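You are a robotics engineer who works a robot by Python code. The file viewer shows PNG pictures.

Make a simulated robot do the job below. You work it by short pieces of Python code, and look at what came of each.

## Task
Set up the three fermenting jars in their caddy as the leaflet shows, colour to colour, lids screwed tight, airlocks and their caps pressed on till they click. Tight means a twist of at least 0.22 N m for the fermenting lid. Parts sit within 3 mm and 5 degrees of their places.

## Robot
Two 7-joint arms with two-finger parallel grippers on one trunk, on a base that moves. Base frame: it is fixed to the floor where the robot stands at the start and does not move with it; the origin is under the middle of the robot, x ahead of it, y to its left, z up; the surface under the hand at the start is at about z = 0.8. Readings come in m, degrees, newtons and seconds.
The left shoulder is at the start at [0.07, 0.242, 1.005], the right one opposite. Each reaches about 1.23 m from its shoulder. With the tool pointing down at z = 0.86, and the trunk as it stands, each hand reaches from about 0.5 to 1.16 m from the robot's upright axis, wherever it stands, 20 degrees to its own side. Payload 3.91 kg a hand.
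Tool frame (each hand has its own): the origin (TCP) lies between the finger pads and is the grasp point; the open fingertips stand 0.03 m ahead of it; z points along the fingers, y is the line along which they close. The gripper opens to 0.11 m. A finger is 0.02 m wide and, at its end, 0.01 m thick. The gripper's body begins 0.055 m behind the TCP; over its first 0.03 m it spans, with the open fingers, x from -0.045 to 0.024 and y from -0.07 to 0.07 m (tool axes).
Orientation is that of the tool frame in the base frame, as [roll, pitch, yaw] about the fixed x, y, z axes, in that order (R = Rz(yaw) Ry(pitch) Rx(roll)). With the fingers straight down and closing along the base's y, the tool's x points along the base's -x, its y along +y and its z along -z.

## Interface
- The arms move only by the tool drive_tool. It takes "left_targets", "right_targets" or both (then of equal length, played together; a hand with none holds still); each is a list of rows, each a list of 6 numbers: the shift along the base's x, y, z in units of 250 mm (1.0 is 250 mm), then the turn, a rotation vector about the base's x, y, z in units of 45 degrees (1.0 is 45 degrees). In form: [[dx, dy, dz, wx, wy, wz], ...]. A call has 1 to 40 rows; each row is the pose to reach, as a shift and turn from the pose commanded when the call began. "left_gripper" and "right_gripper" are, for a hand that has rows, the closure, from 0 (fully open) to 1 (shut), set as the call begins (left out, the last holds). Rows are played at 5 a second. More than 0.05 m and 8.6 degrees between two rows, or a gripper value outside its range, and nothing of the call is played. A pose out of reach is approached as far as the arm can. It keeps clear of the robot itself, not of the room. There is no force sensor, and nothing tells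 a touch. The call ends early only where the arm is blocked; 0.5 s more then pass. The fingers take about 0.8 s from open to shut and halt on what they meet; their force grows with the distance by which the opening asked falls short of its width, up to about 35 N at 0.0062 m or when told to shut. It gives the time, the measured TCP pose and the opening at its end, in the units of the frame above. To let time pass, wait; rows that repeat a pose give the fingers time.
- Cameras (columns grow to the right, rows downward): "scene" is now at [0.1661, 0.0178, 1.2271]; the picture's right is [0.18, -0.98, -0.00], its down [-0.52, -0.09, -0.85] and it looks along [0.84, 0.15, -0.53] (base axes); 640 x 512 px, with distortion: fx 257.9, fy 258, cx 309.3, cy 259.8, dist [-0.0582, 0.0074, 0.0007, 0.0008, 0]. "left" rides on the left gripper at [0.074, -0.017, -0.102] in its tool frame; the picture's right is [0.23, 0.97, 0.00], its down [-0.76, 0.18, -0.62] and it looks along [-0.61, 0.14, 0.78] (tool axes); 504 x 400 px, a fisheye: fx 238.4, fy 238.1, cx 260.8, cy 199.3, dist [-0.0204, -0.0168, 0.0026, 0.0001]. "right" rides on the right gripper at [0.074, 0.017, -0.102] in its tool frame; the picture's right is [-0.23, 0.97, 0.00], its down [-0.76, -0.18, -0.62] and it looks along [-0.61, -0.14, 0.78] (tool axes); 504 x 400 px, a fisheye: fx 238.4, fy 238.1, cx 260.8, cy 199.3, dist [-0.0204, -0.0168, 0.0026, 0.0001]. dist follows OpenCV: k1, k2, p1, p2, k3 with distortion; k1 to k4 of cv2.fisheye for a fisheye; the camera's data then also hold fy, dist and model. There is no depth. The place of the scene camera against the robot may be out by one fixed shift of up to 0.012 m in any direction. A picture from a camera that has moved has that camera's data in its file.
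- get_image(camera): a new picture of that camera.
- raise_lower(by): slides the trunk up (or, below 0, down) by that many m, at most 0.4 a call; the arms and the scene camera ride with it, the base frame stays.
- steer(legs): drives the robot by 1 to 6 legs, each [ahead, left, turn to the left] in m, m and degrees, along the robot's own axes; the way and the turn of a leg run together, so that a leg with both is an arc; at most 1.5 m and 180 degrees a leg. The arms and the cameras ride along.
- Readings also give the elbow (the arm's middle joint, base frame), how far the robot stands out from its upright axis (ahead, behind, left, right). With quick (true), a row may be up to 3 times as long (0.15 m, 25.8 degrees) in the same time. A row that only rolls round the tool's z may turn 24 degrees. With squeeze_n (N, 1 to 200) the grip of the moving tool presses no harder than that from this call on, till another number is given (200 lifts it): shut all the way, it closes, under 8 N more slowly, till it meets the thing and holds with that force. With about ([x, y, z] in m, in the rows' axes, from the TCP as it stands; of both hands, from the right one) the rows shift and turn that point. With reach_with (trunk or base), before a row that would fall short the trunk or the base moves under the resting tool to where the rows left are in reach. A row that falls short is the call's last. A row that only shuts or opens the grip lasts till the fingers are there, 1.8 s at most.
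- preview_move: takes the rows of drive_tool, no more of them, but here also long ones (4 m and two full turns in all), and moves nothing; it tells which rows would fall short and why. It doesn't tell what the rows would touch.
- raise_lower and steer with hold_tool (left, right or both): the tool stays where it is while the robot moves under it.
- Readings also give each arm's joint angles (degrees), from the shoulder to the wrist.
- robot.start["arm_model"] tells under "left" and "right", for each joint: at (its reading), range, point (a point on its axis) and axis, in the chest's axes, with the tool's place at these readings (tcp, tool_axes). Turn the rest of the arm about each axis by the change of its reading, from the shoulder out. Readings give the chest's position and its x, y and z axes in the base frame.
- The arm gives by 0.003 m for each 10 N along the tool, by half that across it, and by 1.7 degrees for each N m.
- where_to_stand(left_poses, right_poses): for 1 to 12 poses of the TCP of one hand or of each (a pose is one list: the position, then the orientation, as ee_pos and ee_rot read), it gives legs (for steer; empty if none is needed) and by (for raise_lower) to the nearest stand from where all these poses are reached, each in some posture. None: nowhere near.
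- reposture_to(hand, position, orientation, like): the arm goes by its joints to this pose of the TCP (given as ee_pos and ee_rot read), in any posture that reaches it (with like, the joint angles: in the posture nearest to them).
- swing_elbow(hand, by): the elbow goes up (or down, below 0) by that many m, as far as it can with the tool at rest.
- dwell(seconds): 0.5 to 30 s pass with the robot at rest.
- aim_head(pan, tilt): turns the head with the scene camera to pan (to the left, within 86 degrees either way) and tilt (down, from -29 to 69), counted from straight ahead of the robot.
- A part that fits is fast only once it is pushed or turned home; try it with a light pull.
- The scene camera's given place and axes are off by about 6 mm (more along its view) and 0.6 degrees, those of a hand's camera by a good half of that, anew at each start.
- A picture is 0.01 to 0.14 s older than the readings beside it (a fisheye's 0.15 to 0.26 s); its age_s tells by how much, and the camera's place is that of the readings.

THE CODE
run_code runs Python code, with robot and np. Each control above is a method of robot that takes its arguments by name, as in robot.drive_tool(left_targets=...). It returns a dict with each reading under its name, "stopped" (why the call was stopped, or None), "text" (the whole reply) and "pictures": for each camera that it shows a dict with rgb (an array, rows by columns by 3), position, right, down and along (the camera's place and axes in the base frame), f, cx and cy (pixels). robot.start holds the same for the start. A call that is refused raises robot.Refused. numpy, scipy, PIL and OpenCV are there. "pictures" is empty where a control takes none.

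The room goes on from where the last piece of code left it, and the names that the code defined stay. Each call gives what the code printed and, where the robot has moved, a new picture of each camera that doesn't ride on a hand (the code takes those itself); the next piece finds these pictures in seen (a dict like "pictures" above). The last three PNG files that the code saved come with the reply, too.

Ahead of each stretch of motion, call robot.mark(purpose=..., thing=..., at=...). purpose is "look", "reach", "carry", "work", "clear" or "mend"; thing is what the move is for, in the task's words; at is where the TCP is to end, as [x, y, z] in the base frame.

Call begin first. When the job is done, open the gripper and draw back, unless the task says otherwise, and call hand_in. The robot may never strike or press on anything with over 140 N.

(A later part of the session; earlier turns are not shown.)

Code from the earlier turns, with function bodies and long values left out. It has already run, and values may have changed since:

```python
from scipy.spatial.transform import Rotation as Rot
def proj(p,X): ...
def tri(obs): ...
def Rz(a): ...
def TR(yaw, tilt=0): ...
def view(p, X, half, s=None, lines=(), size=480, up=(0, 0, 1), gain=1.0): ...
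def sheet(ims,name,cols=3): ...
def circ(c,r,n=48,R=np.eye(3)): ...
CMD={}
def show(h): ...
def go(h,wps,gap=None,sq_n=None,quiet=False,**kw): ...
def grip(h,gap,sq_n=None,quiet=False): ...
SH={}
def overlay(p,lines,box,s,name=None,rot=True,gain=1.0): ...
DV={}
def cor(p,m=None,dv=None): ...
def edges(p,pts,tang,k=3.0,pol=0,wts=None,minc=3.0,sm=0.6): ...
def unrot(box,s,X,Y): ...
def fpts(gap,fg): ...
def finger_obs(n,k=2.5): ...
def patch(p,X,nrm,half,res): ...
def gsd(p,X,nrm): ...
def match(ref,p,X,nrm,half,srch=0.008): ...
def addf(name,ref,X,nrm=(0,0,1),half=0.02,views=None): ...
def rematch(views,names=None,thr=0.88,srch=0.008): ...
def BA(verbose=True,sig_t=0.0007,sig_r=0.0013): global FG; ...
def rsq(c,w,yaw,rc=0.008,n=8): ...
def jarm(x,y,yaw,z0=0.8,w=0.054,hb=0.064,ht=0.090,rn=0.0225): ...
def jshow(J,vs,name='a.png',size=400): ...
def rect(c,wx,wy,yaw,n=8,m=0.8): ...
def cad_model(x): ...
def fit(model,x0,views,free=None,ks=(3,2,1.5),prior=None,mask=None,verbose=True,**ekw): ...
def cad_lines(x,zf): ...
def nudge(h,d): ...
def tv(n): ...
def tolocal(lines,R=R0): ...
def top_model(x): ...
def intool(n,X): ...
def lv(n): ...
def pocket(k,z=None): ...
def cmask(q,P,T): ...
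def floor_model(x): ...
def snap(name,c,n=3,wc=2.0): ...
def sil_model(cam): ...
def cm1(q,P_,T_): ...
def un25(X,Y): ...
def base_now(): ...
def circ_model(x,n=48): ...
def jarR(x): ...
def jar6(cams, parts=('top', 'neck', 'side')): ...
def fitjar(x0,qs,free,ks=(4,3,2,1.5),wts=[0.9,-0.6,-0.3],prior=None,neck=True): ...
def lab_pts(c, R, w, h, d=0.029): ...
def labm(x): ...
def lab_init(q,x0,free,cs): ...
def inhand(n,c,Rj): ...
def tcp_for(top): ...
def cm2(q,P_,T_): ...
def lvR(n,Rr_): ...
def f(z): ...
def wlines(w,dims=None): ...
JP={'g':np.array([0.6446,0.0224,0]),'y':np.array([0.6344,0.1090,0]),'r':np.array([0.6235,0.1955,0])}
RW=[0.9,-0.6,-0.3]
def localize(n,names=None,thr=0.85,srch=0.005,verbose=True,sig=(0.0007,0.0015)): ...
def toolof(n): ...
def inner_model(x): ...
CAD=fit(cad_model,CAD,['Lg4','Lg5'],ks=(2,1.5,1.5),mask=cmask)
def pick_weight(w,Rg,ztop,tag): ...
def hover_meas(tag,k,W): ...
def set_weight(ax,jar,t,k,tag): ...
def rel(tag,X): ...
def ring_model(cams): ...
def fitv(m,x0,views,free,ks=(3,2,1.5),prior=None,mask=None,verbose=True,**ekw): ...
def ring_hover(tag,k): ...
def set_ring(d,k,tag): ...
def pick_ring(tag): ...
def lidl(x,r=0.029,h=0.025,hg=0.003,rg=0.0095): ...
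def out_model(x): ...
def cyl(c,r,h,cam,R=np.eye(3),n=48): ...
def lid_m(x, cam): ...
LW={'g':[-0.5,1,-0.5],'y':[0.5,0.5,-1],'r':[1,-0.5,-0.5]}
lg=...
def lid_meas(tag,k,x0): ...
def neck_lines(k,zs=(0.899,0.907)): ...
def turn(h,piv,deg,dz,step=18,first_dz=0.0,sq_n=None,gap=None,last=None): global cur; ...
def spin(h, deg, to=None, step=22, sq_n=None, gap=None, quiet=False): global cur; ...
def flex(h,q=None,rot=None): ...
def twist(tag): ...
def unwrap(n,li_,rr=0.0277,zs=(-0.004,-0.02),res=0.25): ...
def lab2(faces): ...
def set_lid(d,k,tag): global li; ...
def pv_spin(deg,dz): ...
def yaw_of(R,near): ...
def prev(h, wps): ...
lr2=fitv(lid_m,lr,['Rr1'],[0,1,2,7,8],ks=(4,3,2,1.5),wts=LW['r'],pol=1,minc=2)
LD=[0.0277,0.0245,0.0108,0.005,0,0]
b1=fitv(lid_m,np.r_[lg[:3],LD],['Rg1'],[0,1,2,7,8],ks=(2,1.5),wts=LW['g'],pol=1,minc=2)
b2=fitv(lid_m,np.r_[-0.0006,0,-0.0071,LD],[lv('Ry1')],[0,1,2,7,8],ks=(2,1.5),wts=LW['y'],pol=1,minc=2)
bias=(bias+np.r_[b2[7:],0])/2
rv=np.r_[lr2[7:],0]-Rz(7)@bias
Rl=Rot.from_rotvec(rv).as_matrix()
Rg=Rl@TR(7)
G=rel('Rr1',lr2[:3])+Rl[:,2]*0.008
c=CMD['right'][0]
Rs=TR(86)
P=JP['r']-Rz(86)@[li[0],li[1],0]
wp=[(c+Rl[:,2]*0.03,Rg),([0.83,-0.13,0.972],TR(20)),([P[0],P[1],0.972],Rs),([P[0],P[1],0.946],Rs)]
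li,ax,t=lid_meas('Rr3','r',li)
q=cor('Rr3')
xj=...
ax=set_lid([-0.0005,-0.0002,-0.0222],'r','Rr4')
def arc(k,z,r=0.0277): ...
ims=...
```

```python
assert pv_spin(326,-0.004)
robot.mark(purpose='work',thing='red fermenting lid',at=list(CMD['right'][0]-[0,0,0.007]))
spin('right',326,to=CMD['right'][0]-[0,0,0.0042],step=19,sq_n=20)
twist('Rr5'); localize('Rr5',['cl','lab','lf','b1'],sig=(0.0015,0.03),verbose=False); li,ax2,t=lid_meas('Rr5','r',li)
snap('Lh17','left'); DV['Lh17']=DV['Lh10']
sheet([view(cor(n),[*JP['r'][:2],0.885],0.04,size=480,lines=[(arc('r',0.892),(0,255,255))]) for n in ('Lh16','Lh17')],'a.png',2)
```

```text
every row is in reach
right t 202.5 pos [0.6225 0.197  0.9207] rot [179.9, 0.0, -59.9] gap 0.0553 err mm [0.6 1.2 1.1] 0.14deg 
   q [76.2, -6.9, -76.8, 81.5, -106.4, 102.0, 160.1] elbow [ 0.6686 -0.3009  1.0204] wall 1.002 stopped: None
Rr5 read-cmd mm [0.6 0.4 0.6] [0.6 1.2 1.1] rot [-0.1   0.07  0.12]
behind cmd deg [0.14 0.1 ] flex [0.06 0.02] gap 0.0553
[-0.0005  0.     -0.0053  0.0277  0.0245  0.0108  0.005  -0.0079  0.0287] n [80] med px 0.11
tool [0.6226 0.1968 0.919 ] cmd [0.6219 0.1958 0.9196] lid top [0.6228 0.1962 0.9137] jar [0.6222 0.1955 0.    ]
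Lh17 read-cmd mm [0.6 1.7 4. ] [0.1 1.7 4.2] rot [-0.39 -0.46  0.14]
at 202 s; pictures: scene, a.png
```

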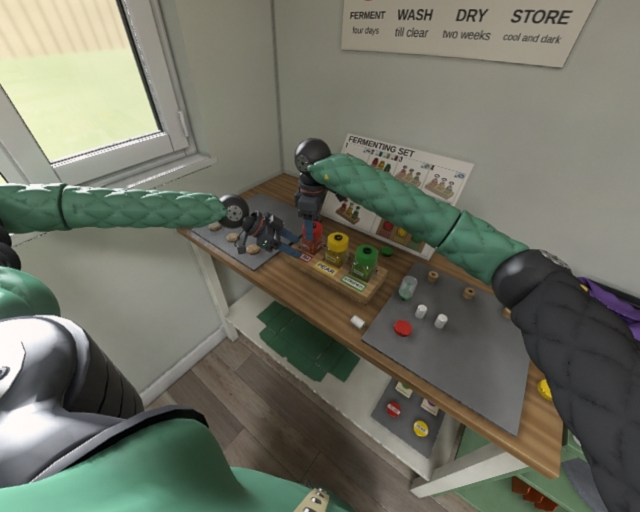

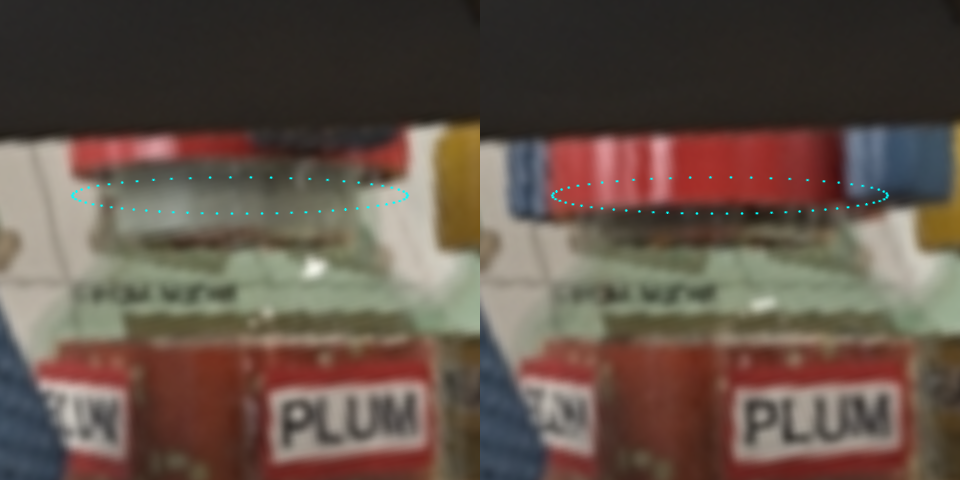

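```python
grip('right',0.065,quiet=True)
spin('right',-285,to=CMD['right'][0]+[0,0,0.0015],quiet=True)
grip('right',0.0,sq_n=18,quiet=True)
spin('right',240,to=CMD['right'][0]-[0,0,0.003],step=16)
twist('Rr6'); snap('Lh18','left'); DV['Lh18']=DV['Lh10']
spin('right',20,step=4,sq_n=30,gap=0.0)
twist('Rr7'); snap('Lh19','left'); DV['Lh19']=DV['Lh10']
sheet([view(cor(n),[*JP['r'][:2],0.872],0.045,size=480,lines=[(arc('r',0.886),(0,255,255))]) for n in ('Lh17','Lh18','Lh19')],'b.png',3)
for n,y0 in (('Lh15',6.5),('Lh18',3),('Lh19',2)):
    fit(lab2([0]),[*JP['r'][:2],y0,0.8585],[n],free=[0,1,2,3],ks=(3,2,1.5,1),wts=[0,0,1],minc=3,sm=0.4,prior={0:(JP['r'][0],0.0005),1:(JP['r'][1],0.0005)})
```

```text
right t 211.1 pos [0.6213 0.1953 0.919 ] rot [-180.0, 0.4, -14.7] gap 0.056 err mm [-0.6 -0.5  0.9] 0.50deg 
   q [78.5, -6.3, -79.5, 81.6, -103.3, 99.3, 115.6] elbow [ 0.6736 -0.3047  1.0364] wall 1.007 stopped: None
Rr6 read-cmd mm [ 0.8 -0.  -0.6] [-0.6 -0.5  0.9] rot [0.07 0.34 0.29]
behind cmd deg [0.28 0.3 ] flex [-0.01  0.02] gap 0.056
Lh18 read-cmd mm [0.6 1.7 3.9] [0.9 2.2 4.2] rot [-0.33 -0.38  0.1 ]
right t 212.9 pos [0.6215 0.1954 0.9187] rot [180.0, 0.2, -34.0] gap 0.056 err mm [-0.4 -0.4  0.6] 1.02deg 
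   q [77.7, -6.4, -78.5, 81.7, -104.4, 100.2, 134.7] elbow [ 0.6699 -0.3015  1.0337] wall 1.003 stopped: None
Rr7 read-cmd mm [ 0.4 -0.3 -1. ] [-0.4 -0.4  0.6] rot [0.07 0.23 0.92]
behind cmd deg [0.84 1.  ] flex [-0.12  0.04] gap 0.056
Lh19 read-cmd mm [0.8 1.6 4. ] [1.2 2.1 4.2] rot [-0.36 -0.42  0.04]
[0.6224 0.1957 7.1653 0.8575] n [44] med px 0.10
[0.6235 0.1956 2.2972 0.8575] n [44] med px 0.10
[0.6232 0.1957 2.2645 0.8576] n [44] med px 0.10
at 213 s; pictures: scene, b.png
```

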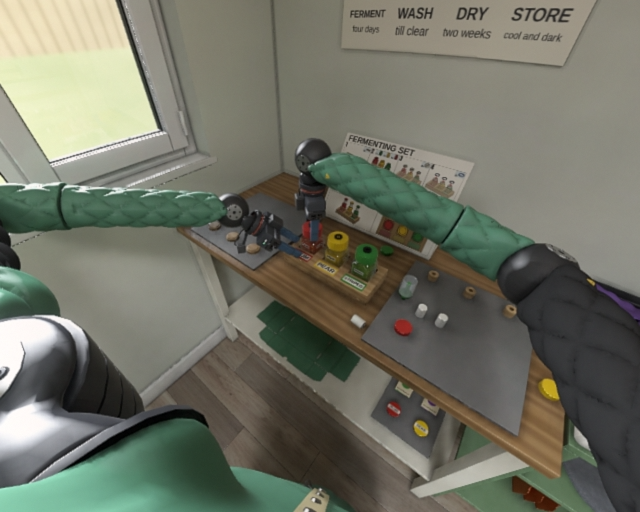

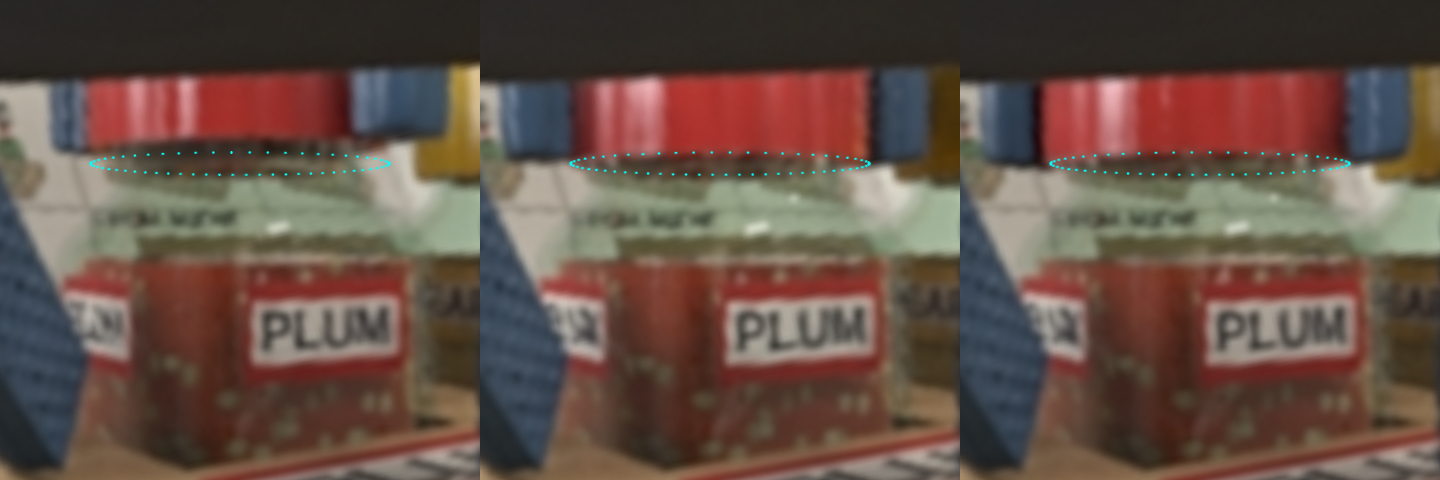

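```python
import inspect
show('right'); show('left')
print(list(SH.keys()))
```

```text
right t 212.9 pos [0.6215 0.1954 0.9187] rot [180.0, 0.2, -34.0] gap 0.056 err mm [-0.4 -0.4  0.6] 1.02deg 
   q [77.7, -6.4, -78.5, 81.7, -104.4, 100.2, 134.7] elbow [ 0.6699 -0.3015  1.0337] wall 1.003 stopped: None
left t 212.9 pos [0.5649 0.2244 0.8668] rot [180.0, 50.6, 142.0] gap 0.0579 err mm [1.2 2.1 4.2] 0.60deg 
   q [86.6, 86.9, -104.3, 124.8, 102.0, -27.6, -29.4] elbow [-0.0139  0.4674  1.1254] wall 0.159 stopped: None
['Lg1', 'S0', 'S1', 'S2', 'L0', 'L2', 'R0', 'R2', 'Lg2', 'Lg3', 'Lg4', 'S3', 'Lg5', 'Lg6', 'Ly1', 'Ly2', 'Ly3', 'Ly4', 'Ly5', 'Lr1', 'Lr2', 'Lr3', 'S4', 'Lr4', 'Lr5', 'Lr6', 'Lw1', 'Lw2', 'Lw3', 'S5', 'Lw4', 'Lw5', 'Lw6', 'Lw7', 'Lw8', 'Lw9', 'Lw9b', 'Lw10', 'Lw11', 'Lw12', 'Lw13', 'Lw13b', 'Lo1', 'Lo2', 'Lo3', 'Lo4', 'Lo5', 'Lo6', 'Lo7', 'Lo8', 'Lo9', 'Lo10', 'Lo11', 'Lh1', 'Rg1', 'Rg2', 'Rg3', 'Lh2', 'S6', 'Rg4', 'Lh3', 'Rg5', 'Lh4', 'Rg6', 'Lh5', 'S7', 'Rg7', 'Rg8', 'Lh6', 'Rg9', 'Lh7', 'Rg10', 'Lh8', 'Rg11', 'Lh9', 'Rg12', 'Lh10', 'Rg13', 'Lh11', 'Ry1', 'Ry2', 'Ry3', 'Ry4', 'Lh12', 'Ry5', 'Lh13', 'Ry6', 'Lh14', 'Ry7', 'Lh15', 'Rr1', 'Rr2', 'Rr3', 'Rr4', 'Lh16', 'Rr5', 'Lh17', 'Rr6', 'Lh18', 'Rr7', 'Lh19']
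at 213 s; pictures: none, as the robot has not moved
```

```python
robot.mark(purpose='work',thing='red jar with its lid',at=[0.6215,0.1954,0.918])
spin('right',-5.7,step=2.2)
snap('Lh20','left'); DV['Lh20']=DV['Lh10']
r=fit(lab2([0]),[*JP['r'][:2],6,0.8585],['Lh20'],free=[0,1,2,3],ks=(3,2,1.5,1),wts=[0,0,1],minc=3,sm=0.4,prior={0:(JP['r'][0],.0005),1:(JP['r'][1],.0005)})
print(r)
overlay(cor('Lh20'),[],None,2,'a.png') if False else None
```

```text
right t 213.8 pos [0.6217 0.1952 0.9187] rot [179.8, 0.3, -29.6] gap 0.056 err mm [-0.2 -0.6  0.6] 0.47deg 
   q [78.0, -6.4, -78.8, 81.6, -104.0, 100.0, 130.3] elbow [ 0.6728 -0.3044  1.0338] wall 1.006 stopped: None
Lh20 read-cmd mm [0.8 1.6 4. ] [1.2 2.  4.2] rot [-0.36 -0.48  0.13]
[0.6233 0.1958 5.6092 0.8576] n [44] med px 0.10
[0.6233 0.1958 5.6092 0.8576]
at 214 s; pictures: scene
```

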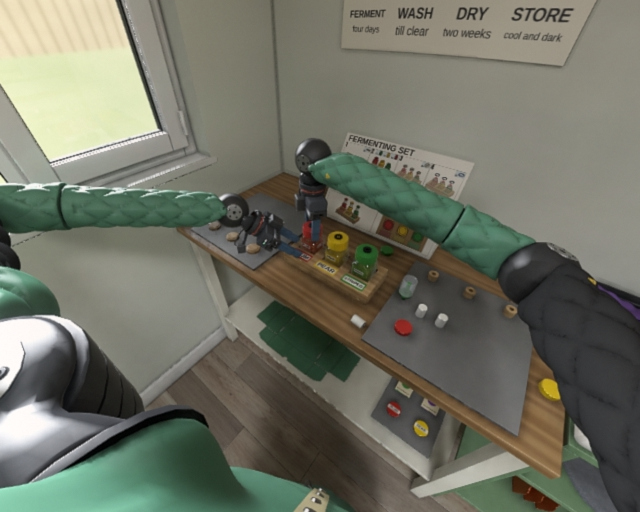

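```python
snap('S8','scene')
def cands(X,maxn=12):
    out=[]
    for n in SH:
        try: q=cor(n)
        except Exception as e: continue
        d=np.array(X)-q['position']; 
        if d@q['along']<0.2*np.linalg.norm(d): continue
        uv=proj(q,X)[0]; H,W=q['rgb'].shape[:2]
        if 15<uv[0]<W-15 and 15<uv[1]<H-15: out.append((np.linalg.norm(d),n,np.round(q['position'],3)))
    out.sort(key=lambda a:a[0]); return out[:maxn]
for X in ([0.67,-0.10,0.85],[0.84,-0.39,0.85],[1.01,-0.34,0.85]):
    print(X)
    for c in cands(X,30): print('  ',c)
```

```text
[0.67, -0.1, 0.85]
   (np.float64(0.17713960279412538), 'Lg6', array([ 0.581, -0.007,  0.972]))
   (np.float64(0.18731383690919148), 'Rg7', array([ 0.618, -0.05 ,  1.023]))
   (np.float64(0.18799018329547004), 'Rg12', array([ 0.704, -0.026,  1.019]))
   (np.float64(0.18952392936851714), 'Lg5', array([ 0.583, -0.008,  0.991]))
   (np.float64(0.1927433179624156), 'Rg13', array([ 0.711, -0.017,  1.019]))
   (np.float64(0.19718221059548527), 'Rg11', array([ 0.714, -0.011,  1.02 ]))
   (np.float64(0.20407272088413042), 'Rg10', array([0.719, 0.001, 1.02 ]))
   (np.float64(0.2117645679855756), 'Rg3', array([ 0.62 , -0.053,  1.05 ]))
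   (np.float64(0.21661763371414833), 'Lw9b', array([ 0.582, -0.006,  1.024]))
   (np.float64(0.21717636932072), 'Lw9', array([ 0.582, -0.006,  1.025]))
   (np.float64(0.21934397592242974), 'Lg4', array([ 0.583, -0.008,  1.029]))
   (np.float64(0.2331396158067358), 'Lw8', array([ 0.578, -0.008,  1.043]))
   (np.float64(0.23684330876713422), 'Rg9', array([0.712, 0.059, 1.021]))
   (np.float64(0.23904903279594705), 'Ly5', array([0.57 , 0.08 , 0.972]))
   (np.float64(0.2396947590288545), 'Ly4', array([0.57 , 0.079, 0.974]))
   (np.float64(0.24176231444114174), 'Ry7', array([0.701, 0.07 , 1.019]))
   (np.float64(0.2550259944105232), 'Ry5', array([0.709, 0.087, 1.019]))
   (np.float64(0.2566593243083032), 'Lo5', array([0.591, 0.069, 1.026]))
   (np.float64(0.25969206933346206), 'Rg8', array([0.597, 0.081, 1.022]))
   (np.float64(0.26194029907680366), 'Ly3', array([0.569, 0.079, 1.013]))
   (np.float64(0.26435192120904866), 'Lo4', array([0.591, 0.069, 1.037]))
   (np.float64(0.2682819509174687), 'Rg5', array([0.639, 0.101, 1.025]))
   (np.float64(0.2692098064076628), 'Lw13b', array([0.57 , 0.08 , 1.023]))
   (np.float64(0.26959094918136534), 'Lw13', array([0.571, 0.08 , 1.024]))
   (np.float64(0.28132649786623676), 'Lw12', array([0.572, 0.079, 1.044]))
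   (np.float64(0.2889122115349123), 'Rg2', array([ 0.554, -0.348,  0.943]))
   (np.float64(0.30807430557399673), 'Rg1', array([ 0.554, -0.345,  0.997]))
   (np.float64(0.32030661445540654), 'Lo3', array([0.686, 0.211, 0.924]))
   (np.float64(0.32149467109200086), 'Lo2', array([0.688, 0.212, 0.925]))
   (np.float64(0.3236764957144057), 'Lo8', array([0.58 , 0.155, 1.028]))
[0.84, -0.39, 0.85]
   (np.float64(0.24570997231671377), 'Rr2', array([ 0.816, -0.167,  0.95 ]))
   (np.float64(0.2689123338986853), 'Rr1', array([ 0.824, -0.167,  1.   ]))
   (np.float64(0.30395081696095105), 'Rg2', array([ 0.554, -0.348,  0.943]))
   (np.float64(0.32491095734119624), 'Rg1', array([ 0.554, -0.345,  0.997]))
   (np.float64(0.3290758309136709), 'R0', array([ 0.708, -0.38 ,  1.151]))
   (np.float64(0.45334998273591337), 'R2', array([ 0.846, -0.499,  1.29 ]))
   (np.float64(0.5512026430995828), 'Lo5', array([0.591, 0.069, 1.026]))
   (np.float64(0.5546841647378177), 'Lo4', array([0.591, 0.069, 1.037]))
   (np.float64(0.5567871938312361), 'Rg8', array([0.597, 0.081, 1.022]))
   (np.float64(0.5588028304166092), 'Rg5', array([0.639, 0.101, 1.025]))
   (np.float64(0.6250114256582434), 'Lo3', array([0.686, 0.211, 0.924]))
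   (np.float64(0.625603730344481), 'Lo2', array([0.688, 0.212, 0.925]))
   (np.float64(0.6293478204918206), 'Lo8', array([0.58 , 0.155, 1.028]))
   (np.float64(0.630799070418515), 'Lo1', array([0.686, 0.212, 0.961]))
   (np.float64(0.6326194415012079), 'Lo7', array([0.581, 0.155, 1.039]))
   (np.float64(0.7171786332735567), 'Lo6', array([0.705, 0.31 , 0.925]))
   (np.float64(0.7685287607260175), 'Lh10', array([0.461, 0.278, 0.873]))
   (np.float64(0.7685360839506363), 'Lh13', array([0.461, 0.278, 0.873]))
   (np.float64(0.7685662174462793), 'Lh8', array([0.46 , 0.277, 0.873]))
   (np.float64(0.7685665476406148), 'Lh11', array([0.461, 0.278, 0.873]))
   (np.float64(0.7685741159646009), 'Lh20', array([0.461, 0.278, 0.872]))
   (np.float64(0.7685843443371151), 'Lh14', array([0.461, 0.278, 0.873]))
   (np.float64(0.7686027801642925), 'Lh15', array([0.461, 0.278, 0.873]))
   (np.float64(0.7686095198201865), 'Lh6', array([0.46 , 0.277, 0.873]))
   (np.float64(0.7686096859610221), 'Lh9', array([0.46 , 0.277, 0.873]))
   (np.float64(0.7686403092504943), 'Lh16', array([0.461, 0.278, 0.873]))
   (np.float64(0.7686500114877809), 'Lh12', array([0.461, 0.278, 0.873]))
   (np.float64(0.7686613158741153), 'Lh19', array([0.461, 0.279, 0.873]))
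   (np.float64(0.7686841664284011), 'Lh17', array([0.461, 0.278, 0.873]))
   (np.float64(0.7687069399918605), 'Lh7', array([0.46 , 0.278, 0.873]))
[1.01, -0.34, 0.85]
   (np.float64(0.27866275208541513), 'Rr2', array([ 0.816, -0.167,  0.95 ]))
   (np.float64(0.2949171941118796), 'Rr1', array([ 0.824, -0.167,  1.   ]))
   (np.float64(0.4283892315765398), 'R0', array([ 0.708, -0.38 ,  1.151]))
   (np.float64(0.4657184992774573), 'Rg2', array([ 0.554, -0.348,  0.943]))
   (np.float64(0.47937424296930214), 'Rg1', array([ 0.554, -0.345,  0.997]))
   (np.float64(0.4957529684556731), 'R2', array([ 0.846, -0.499,  1.29 ]))
   (np.float64(0.5564736465783208), 'Lg6', array([ 0.581, -0.007,  0.972]))
   (np.float64(0.5588113088223127), 'Lg5', array([ 0.583, -0.008,  0.991]))
   (np.float64(0.5696945287834327), 'Lg4', array([ 0.583, -0.008,  1.029]))
   (np.float64(0.5703668963517867), 'Lw9', array([ 0.582, -0.006,  1.025]))
   (np.float64(0.5703768340310681), 'Lw9b', array([ 0.582, -0.006,  1.024]))
   (np.float64(0.5782661566694518), 'Lw8', array([ 0.578, -0.008,  1.043]))
   (np.float64(0.6024592189052759), 'Rg5', array([0.639, 0.101, 1.025]))
   (np.float64(0.6115232761719493), 'Lo5', array([0.591, 0.069, 1.026]))
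   (np.float64(0.6139015226048916), 'Rg8', array([0.597, 0.081, 1.022]))
   (np.float64(0.6146339906728224), 'Lo4', array([0.591, 0.069, 1.037]))
   (np.float64(0.6294723298810384), 'Ly3', array([0.569, 0.079, 1.013]))
   (np.float64(0.6323203298769453), 'Lw13', array([0.571, 0.08 , 1.024]))
   (np.float64(0.6324305719232545), 'Lw13b', array([0.57 , 0.08 , 1.023]))
   (np.float64(0.6360542310416698), 'Lw12', array([0.572, 0.079, 1.044]))
   (np.float64(0.6435876972852048), 'Lo3', array([0.686, 0.211, 0.924]))
   (np.float64(0.643724719383708), 'Lo2', array([0.688, 0.212, 0.925]))
   (np.float64(0.6491379248905718), 'Lo1', array([0.686, 0.212, 0.961]))
   (np.float64(0.6793194553254152), 'Lo8', array([0.58 , 0.155, 1.028]))
   (np.float64(0.6821398162266532), 'Lo7', array([0.581, 0.155, 1.039]))
   (np.float64(0.7187702929094894), 'Lr6', array([0.495, 0.158, 0.905]))
   (np.float64(0.7188864336243926), 'Lr5', array([0.495, 0.158, 0.906]))
   (np.float64(0.7207092714701181), 'Lr3', array([0.501, 0.16 , 0.953]))
   (np.float64(0.7221344629988805), 'Lo6', array([0.705, 0.31 , 0.925]))
   (np.float64(0.7235272628020409), 'Lr4', array([0.493, 0.159, 0.937]))
at 214 s; pictures: none, as the robot has not moved
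```

```python
Xg=[0.67,-0.10,0.845]
ims=[view(cor(n),Xg,0.06,size=400) for n in ['Lg6','Rg7','Rg12','Lg5','Rg3','Rg9','Ly5','Rg2','Rg1','Lo3','Rr2','S8']]
sheet(ims,'a.png',4)
ims=[view(cor(n),[0.84,-0.39,0.84],0.06,size=400) for n in ['Rr2','Rr1','Rg2','Rg1','R0','R2']]
sheet(ims,'b.png',3)
ims=[view(cor(n),[1.01,-0.34,0.84],0.06,size=400) for n in ['Rr2','Rr1','Rg2','Rg1','R0','R2']]
sheet(ims,'c.png',3)
```

```text
at 214 s; pictures: a.png, b.png, c.png
```

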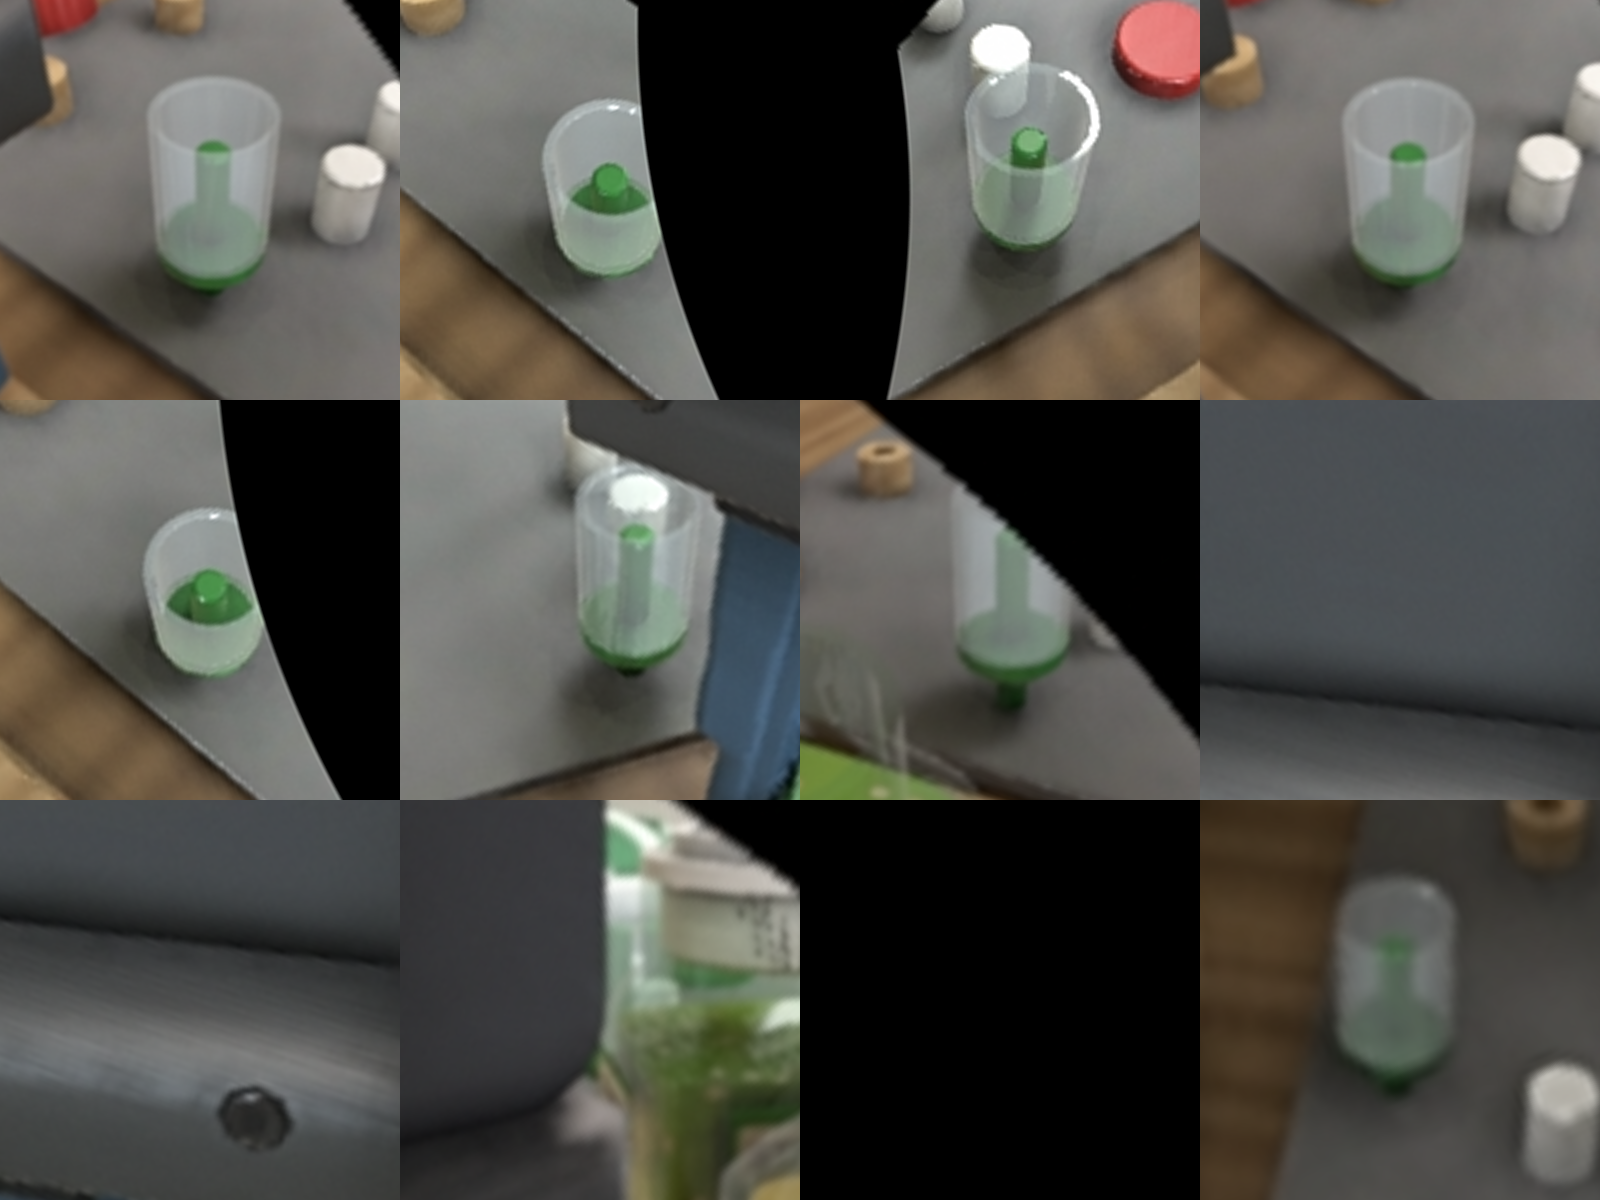

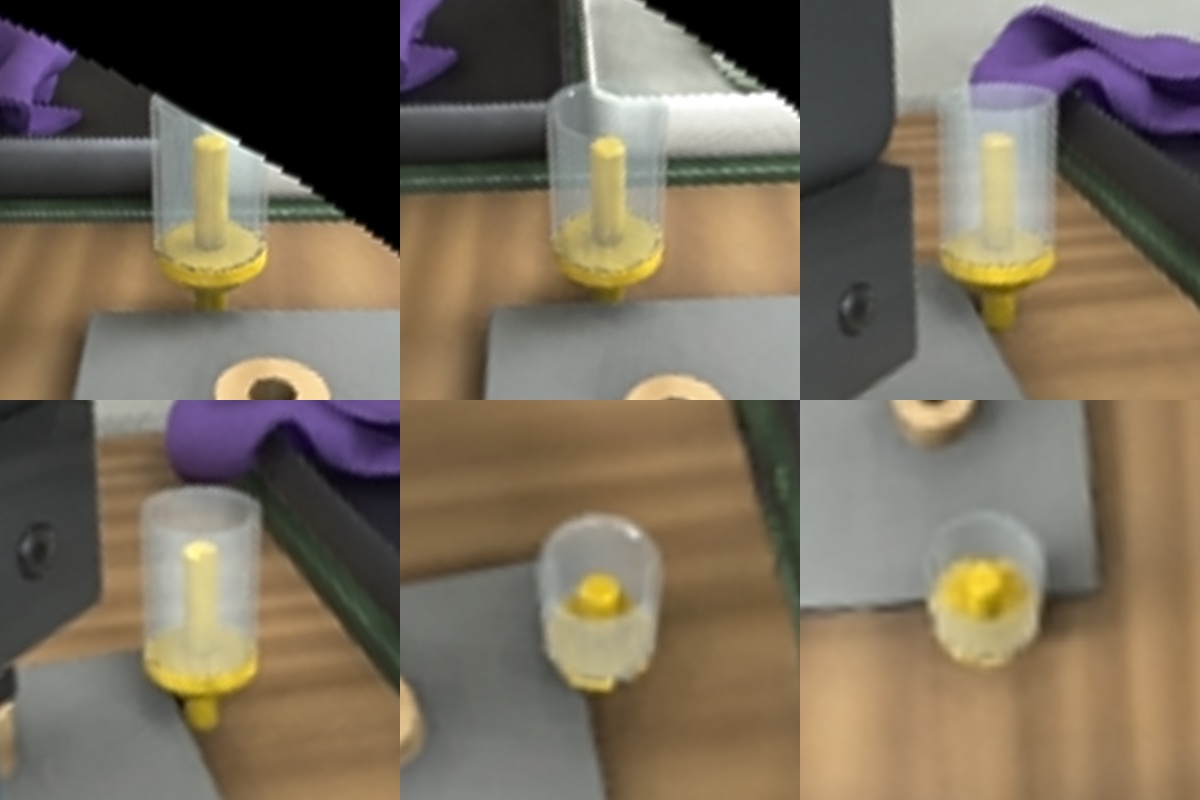

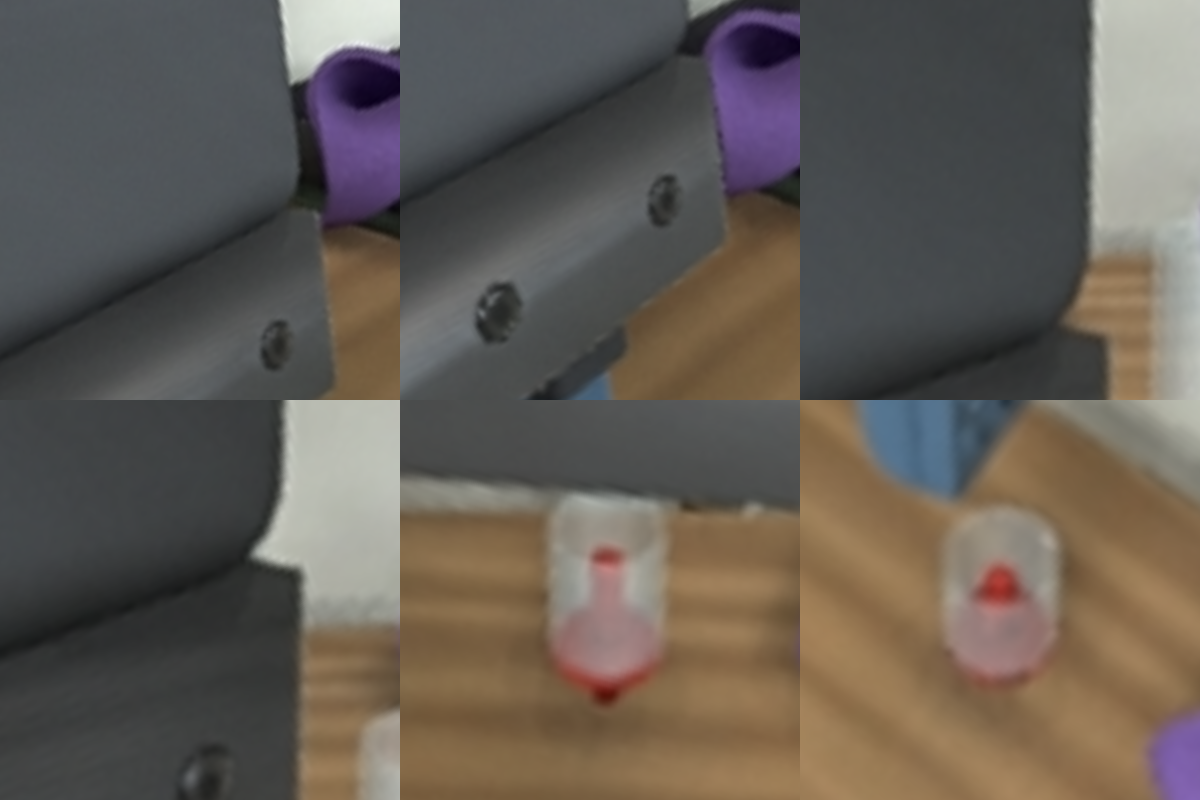

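```python
print({k:np.round(v*1000,1) for k,v in DV.items()})
view.back.clear()
ims=[view(cor(n),[0.84,-0.393,0.838],0.045,size=720,gain=1.2) for n in ['Rr2','Rg2']]
sheet(ims,'a.png',2)
ims=[view(cor(n),[0.668,-0.103,0.845],0.045,size=720,gain=1.3) for n in ['Lg6','Ly5','Rg12','Rg7']]
sheet(ims,'b.png',2)
```

```text
{'L0': array([-0.2, -0.2, -0.4, -0.5,  0.5,  0.2]), 'L2': array([ 0.5, -0. ,  0.1,  0.2, -0.7, -0.8]), 'R0': array([ 0.2,  0.3, -0. ,  0. , -0.2,  0.3]), 'R2': array([-0.3, -0.1, -0. , -0.2,  0.2,  0.7]), 'S0': array([ 0.6, -1.1,  0.1, -0.4, -0.4,  0. ]), 'S1': array([ 0.6, -3.2,  1. , -1. , -0.7, -0.5]), 'S2': array([-2.5, -0.7, -0.1, -0.5,  0.5,  0. ]), 'Lg4': array([ 1.6, -0.5, -0.8,  0.7,  0.5,  0.5]), 'S3': array([-1.6, -0.4, -0.6, -0.4,  0.8,  0.4]), 'Lg5': array([ 0.6,  1.1, -0.6,  0.2,  0.1,  1.5]), 'Lr3': array([-0.3,  0.5,  0.8,  0.1, -0.3,  0.3]), 'Lr4': array([-0.8,  0.5, -1.1, -0.2, -0.5, -0.5]), 'Lr5': array([0.1, 0. , 0. , 0.8, 1.5, 0.9]), 'Lw3': array([ 1. ,  0.1, -0.8,  0.7, -0.7, -0.7]), 'Ly3': array([-0.3, -0.2, -0.1, -0.7, -0.5, -0.4]), 'Ly4': array([ 0.3, -0.2,  1.9,  0. , -0.2, -1.5]), 'Lw4': array([ 0.7, -0.1, -0.9,  1.1, -0.3, -0.7]), 'Lw5': array([ 0.2,  0.5, -0.4,  0.9, -0.1, -0.9]), 'Lw8': array([-1.1, -0.5, -0.3, -0.1,  0.9, -0.8]), 'Lw9b': array([-0.5,  0.4, -0.6, -0.2,  0.4, -0.5]), 'Lw12': array([ 0.5, -1. ,  0.3, -0.1, -0.4, -0.7]), 'Lw13b': array([-0.3,  0.1, -0.7,  0.2,  0.3, -0.2]), 'Lo4': array([ 0.2,  0.9,  0.9,  0.2, -0.1,  0.3]), 'Lo5': array([ 0.3,  0.8, -1.7,  0.4, -0.1,  0.3]), 'Lo7': array([-0. ,  0.9,  1.4,  0.3,  0. ,  0.4]), 'Lo10': array([ 0.8, -0.2,  0.4,  0.7, -0.1,  5.8]), 'Lo11': array([ 0.1,  0.6, -0.7,  1.8,  0.2, -1.8]), 'Lo1': array([-0.8, -0.7, -1.3, -0.4,  1. , -0.3]), 'Lo2': array([ 0.5,  0.2,  1.1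,  0.1, -0.8,  0.1]), 'Rg1': array([-0. ,  0.7, -0.1,  0.5,  0.1,  0.1]), 'Rg3': array([-1.2, -0.1,  1.2, -0.2, -0. , -0.7]), 'Rg4': array([-0.1, -0.2, -0.3,  0.1,  0.7, -1.6]), 'Rg5': array([-2.3,  0.4,  0.5,  0.6,  1.1, 24.3]), 'Rg7': array([-1.2, -0.3, -0.6, -2.5, -4.3,  2.1]), 'Lh1': array([ 0.3,  1.2, -0.1, -6.1, -0.8,  2. ]), 'Lh10': array([  1.5,   0.7,  -0.6, -11.8,  -0.9,   4.2]), 'Rg12': array([-2.4, -2.9, -0.4, -2. ,  1.3,  2.4]), 'Lh11': array([  1.5,   0.7,  -0.6, -11.8,  -0.9,   4.2]), 'Ry2': array([ 0.2, -0.7,  0. ,  1.3,  1.6,  0.2]), 'Ry3': array([-0.5, -0.4,  0.6,  0.7,  0.4, -0.6]), 'Ry4': array([ 0.1, -0.4, -0.6,  4.9,  1.8,  2.2]), 'Lh12': array([  1.5,   0.7,  -0.6, -11.8,  -0.9,   4.2]), 'Lh13': array([  1.5,   0.7,  -0.6, -11.8,  -0.9,   4.2]), 'Lh14': array([  1.5,   0.7,  -0.6, -11.8,  -0.9,   4.2]), 'Lh15': array([  1.5,   0.7,  -0.6, -11.8,  -0.9,   4.2]), 'Rr3': array([ 0.9, -0.1, -1.6,  1. ,  1.5, -0.4]), 'Rr4': array([ 0.1,  0.1,  1.9,  1.9,  0.4, -0.5]), 'Lh16': array([  1.5,   0.7,  -0.6, -11.8,  -0.9,   4.2]), 'Rr5': array([  1.4,   2.5,   0.1, -13.1,  -5.2,  22.9]), 'Lh17': array([  1.5,   0.7,  -0.6, -11.8,  -0.9,   4.2]), 'Lh18': array([  1.5,   0.7,  -0.6, -11.8,  -0.9,   4.2]), 'Lh19': array([  1.5,   0.7,  -0.6, -11.8,  -0.9,   4.2]), 'Lh20': array([  1.5,   0.7,  -0.6, -11.8,  -0.9,   4.2])}
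at 214 s; pictures: a.png, b.png
```

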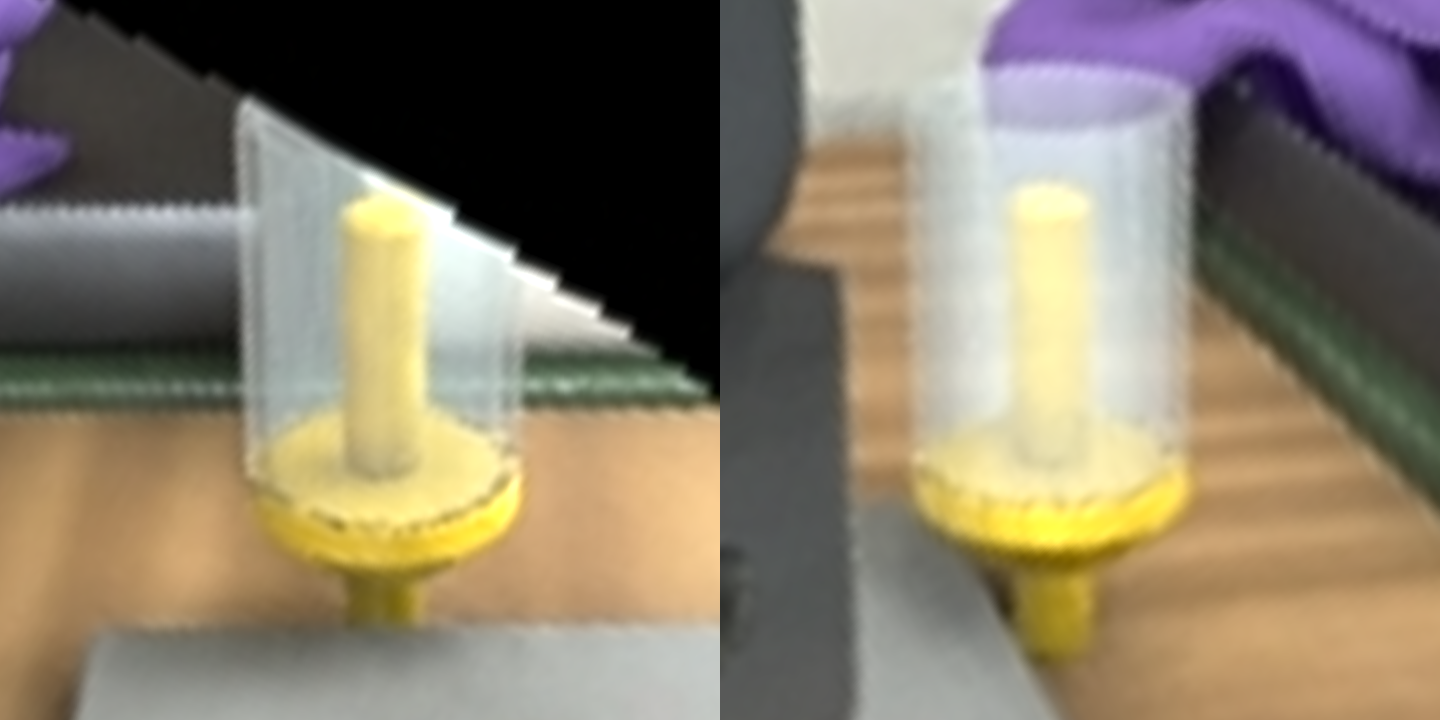

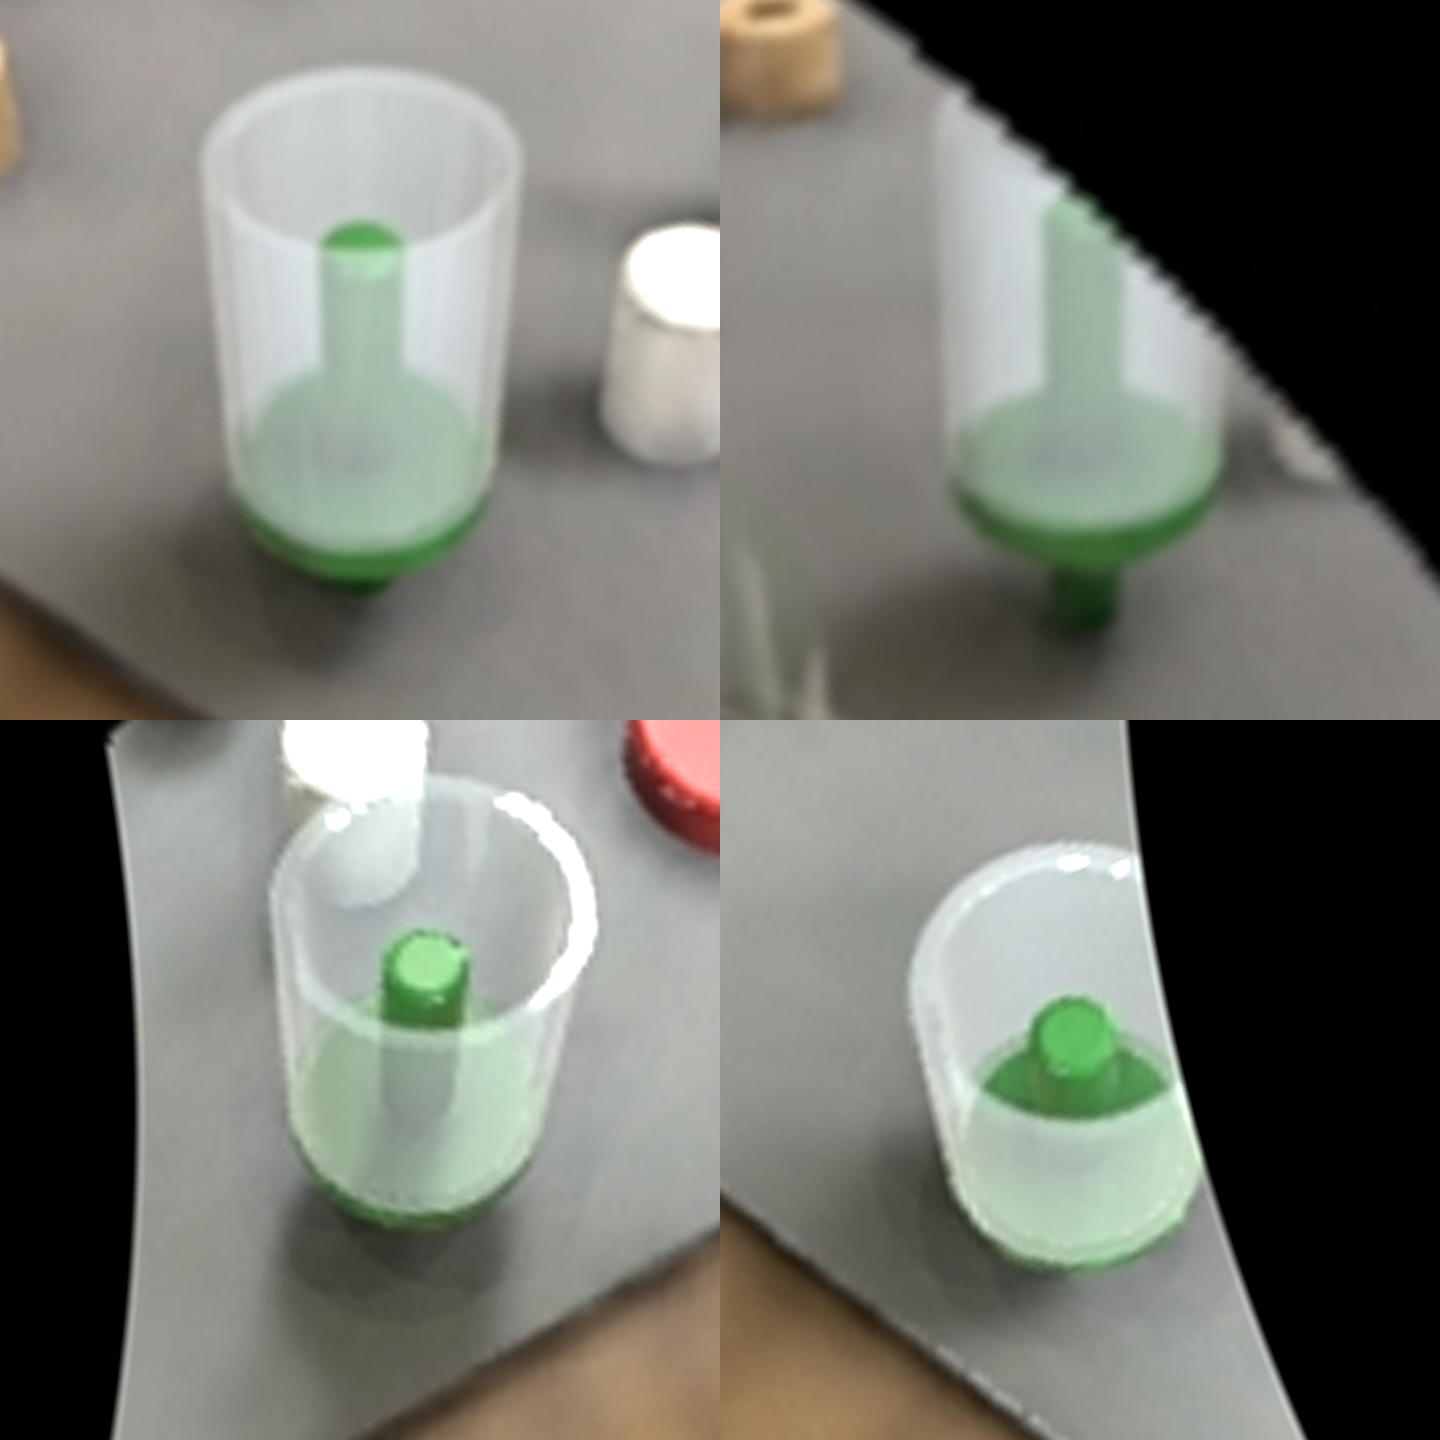

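```python
bk=view.back
print(tri([(cor('Lg6'),*bk[2](362,248)),(cor('Rg12'),*bk[4](427,245)),(cor('Rg7'),*bk[5](354,314))]))
print(tri([(cor('Rr2'),*bk[0](386,214)),(cor('Rg2'),*bk[1](331,201))]))
print(tri([(cor('Rr2'),*bk[0](384,464)),(cor('Rg2'),*bk[1](332,465))]))
AD=dict(rs=0.0048,zb=0.019,zf=0.024,zt=0.059,H=0.072,R=0.0175,rt=0.0052)
def Rt2(a,b): return Rot.from_rotvec([a,b,0]).as_matrix()
def sides(c,r,z0,z1,cam,R,n=8):
    cl=R.T@(cam-np.array(c)); d=np.hypot(cl[0],cl[1]); a=np.arctan2(cl[1],cl[0]); b=np.arccos(min(r/d,1)); P=[];T=[]
    for s in (1,-1):
        for z in np.linspace(z0,z1,n):
            P.append([r*np.cos(a+s*b),r*np.sin(a+s*b),z]); T.append([0,0,s])
    return np.array(c)+np.array(P)@R.T,np.array(T,float)@R.T
def al_parts(x,cam):
    # x: tip xyz, tilt a,b, R,H,zb,zt,rt
    R=Rt2(x[3],x[4]); c=np.array(x[:3]); ez=R[:,2]
    o=cyl(c+ez*x[6],x[5],x[6]-x[7],cam,R,n=40); s=sides(c,x[5],AD['zf']+0.004,x[6]-0.004,cam,R)
    t=cyl(c+ez*x[8],x[9],0,cam,R,n=20); cl=R.T@(cam-c); u=(t[0]-c)@R; far=(u[:,:2]@cl[:2])<0.3*x[9]*np.hypot(*cl[:2]); t=(t[0][far],t[1][far])
    ts=sides(c,x[9],x[8]-0.018,x[8]-0.002,cam,R,n=5)
    return o,s,t,ts
def al_m(x,cam):
    ps=al_parts(x,cam); return np.vstack([p[0] for p in ps]),np.vstack([p[1] for p in ps])
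def al_x(c): return np.r_[c,0,0,AD['R'],AD['H'],AD['zb'],AD['zt'],AD['rt']]
def al_lines(x,cam):
    R=Rt2(x[3],x[4]); c=np.array(x[:3])
    return [al_m(x,cam)[0],(circ(c,AD['rs'],16,R),(0,255,255)),(circ(c+R[:,2]*AD['zf'],x[5],24,R),(255,255,0))]
```

```text
(array([ 0.6626, -0.0984,  0.872 ]), [0.0023, 0.0024, 0.0018])
(array([ 0.8364, -0.3889,  0.8596]), [0.0002, 0.0002])
(array([ 0.8365, -0.389 ,  0.8255]), [0.0, 0.0])
at 214 s; pictures: none, as the robot has not moved
```

```python
xy_=al_x([0.8364,-0.3889,0.7993]); xy_[7]=0.021; xy_[8]=0.060; xy_[6]=0.075
vs=['Rr2','Rr1','Rg2','Rg1','R0','R2']
xy_=fitv(al_m,xy_,vs,free=[0,1,5,6,7,8,9],ks=(2,1.5,1,1),sm=0.4)
sheet([view(cor(n),xy_[:3]+[0,0,0.038],0.05,size=480,lines=al_lines(xy_,cor(n)['position'])) for n in vs],'a.png',3)
xg_=xy_.copy(); xg_[:3]=[0.6626,-0.0984,0.8075]
vs=['Lg6','Lg5','Lg4','Lw8','Rg3','Ly3']
xg_=fitv(al_m,xg_,vs,free=[0,1,2,5,6,7,8,9],ks=(4,3,2,1.5,1,1),sm=0.4)
vs+=['Rg12','Rg7','Rg9']
sheet([view(cor(n),xg_[:3]+[0,0,0.038],0.05,size=480,lines=al_lines(xg_,cor(n)['position'])) for n in vs],'b.png',3)
```

```text
[ 0.8368 -0.3897  0.7993  0.      0.      0.0172  0.0717  0.0216  0.0597  0.005 ] n [47, 54, 58, 77, 65, 64] med px 0.39
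[ 0.6657 -0.1003  0.8099  0.      0.      0.0172  0.0687  0.023   0.056   0.0047] n [78, 22, 34, 75, 49, 78] med px 0.22
at 214 s; pictures: a.png, b.png
```

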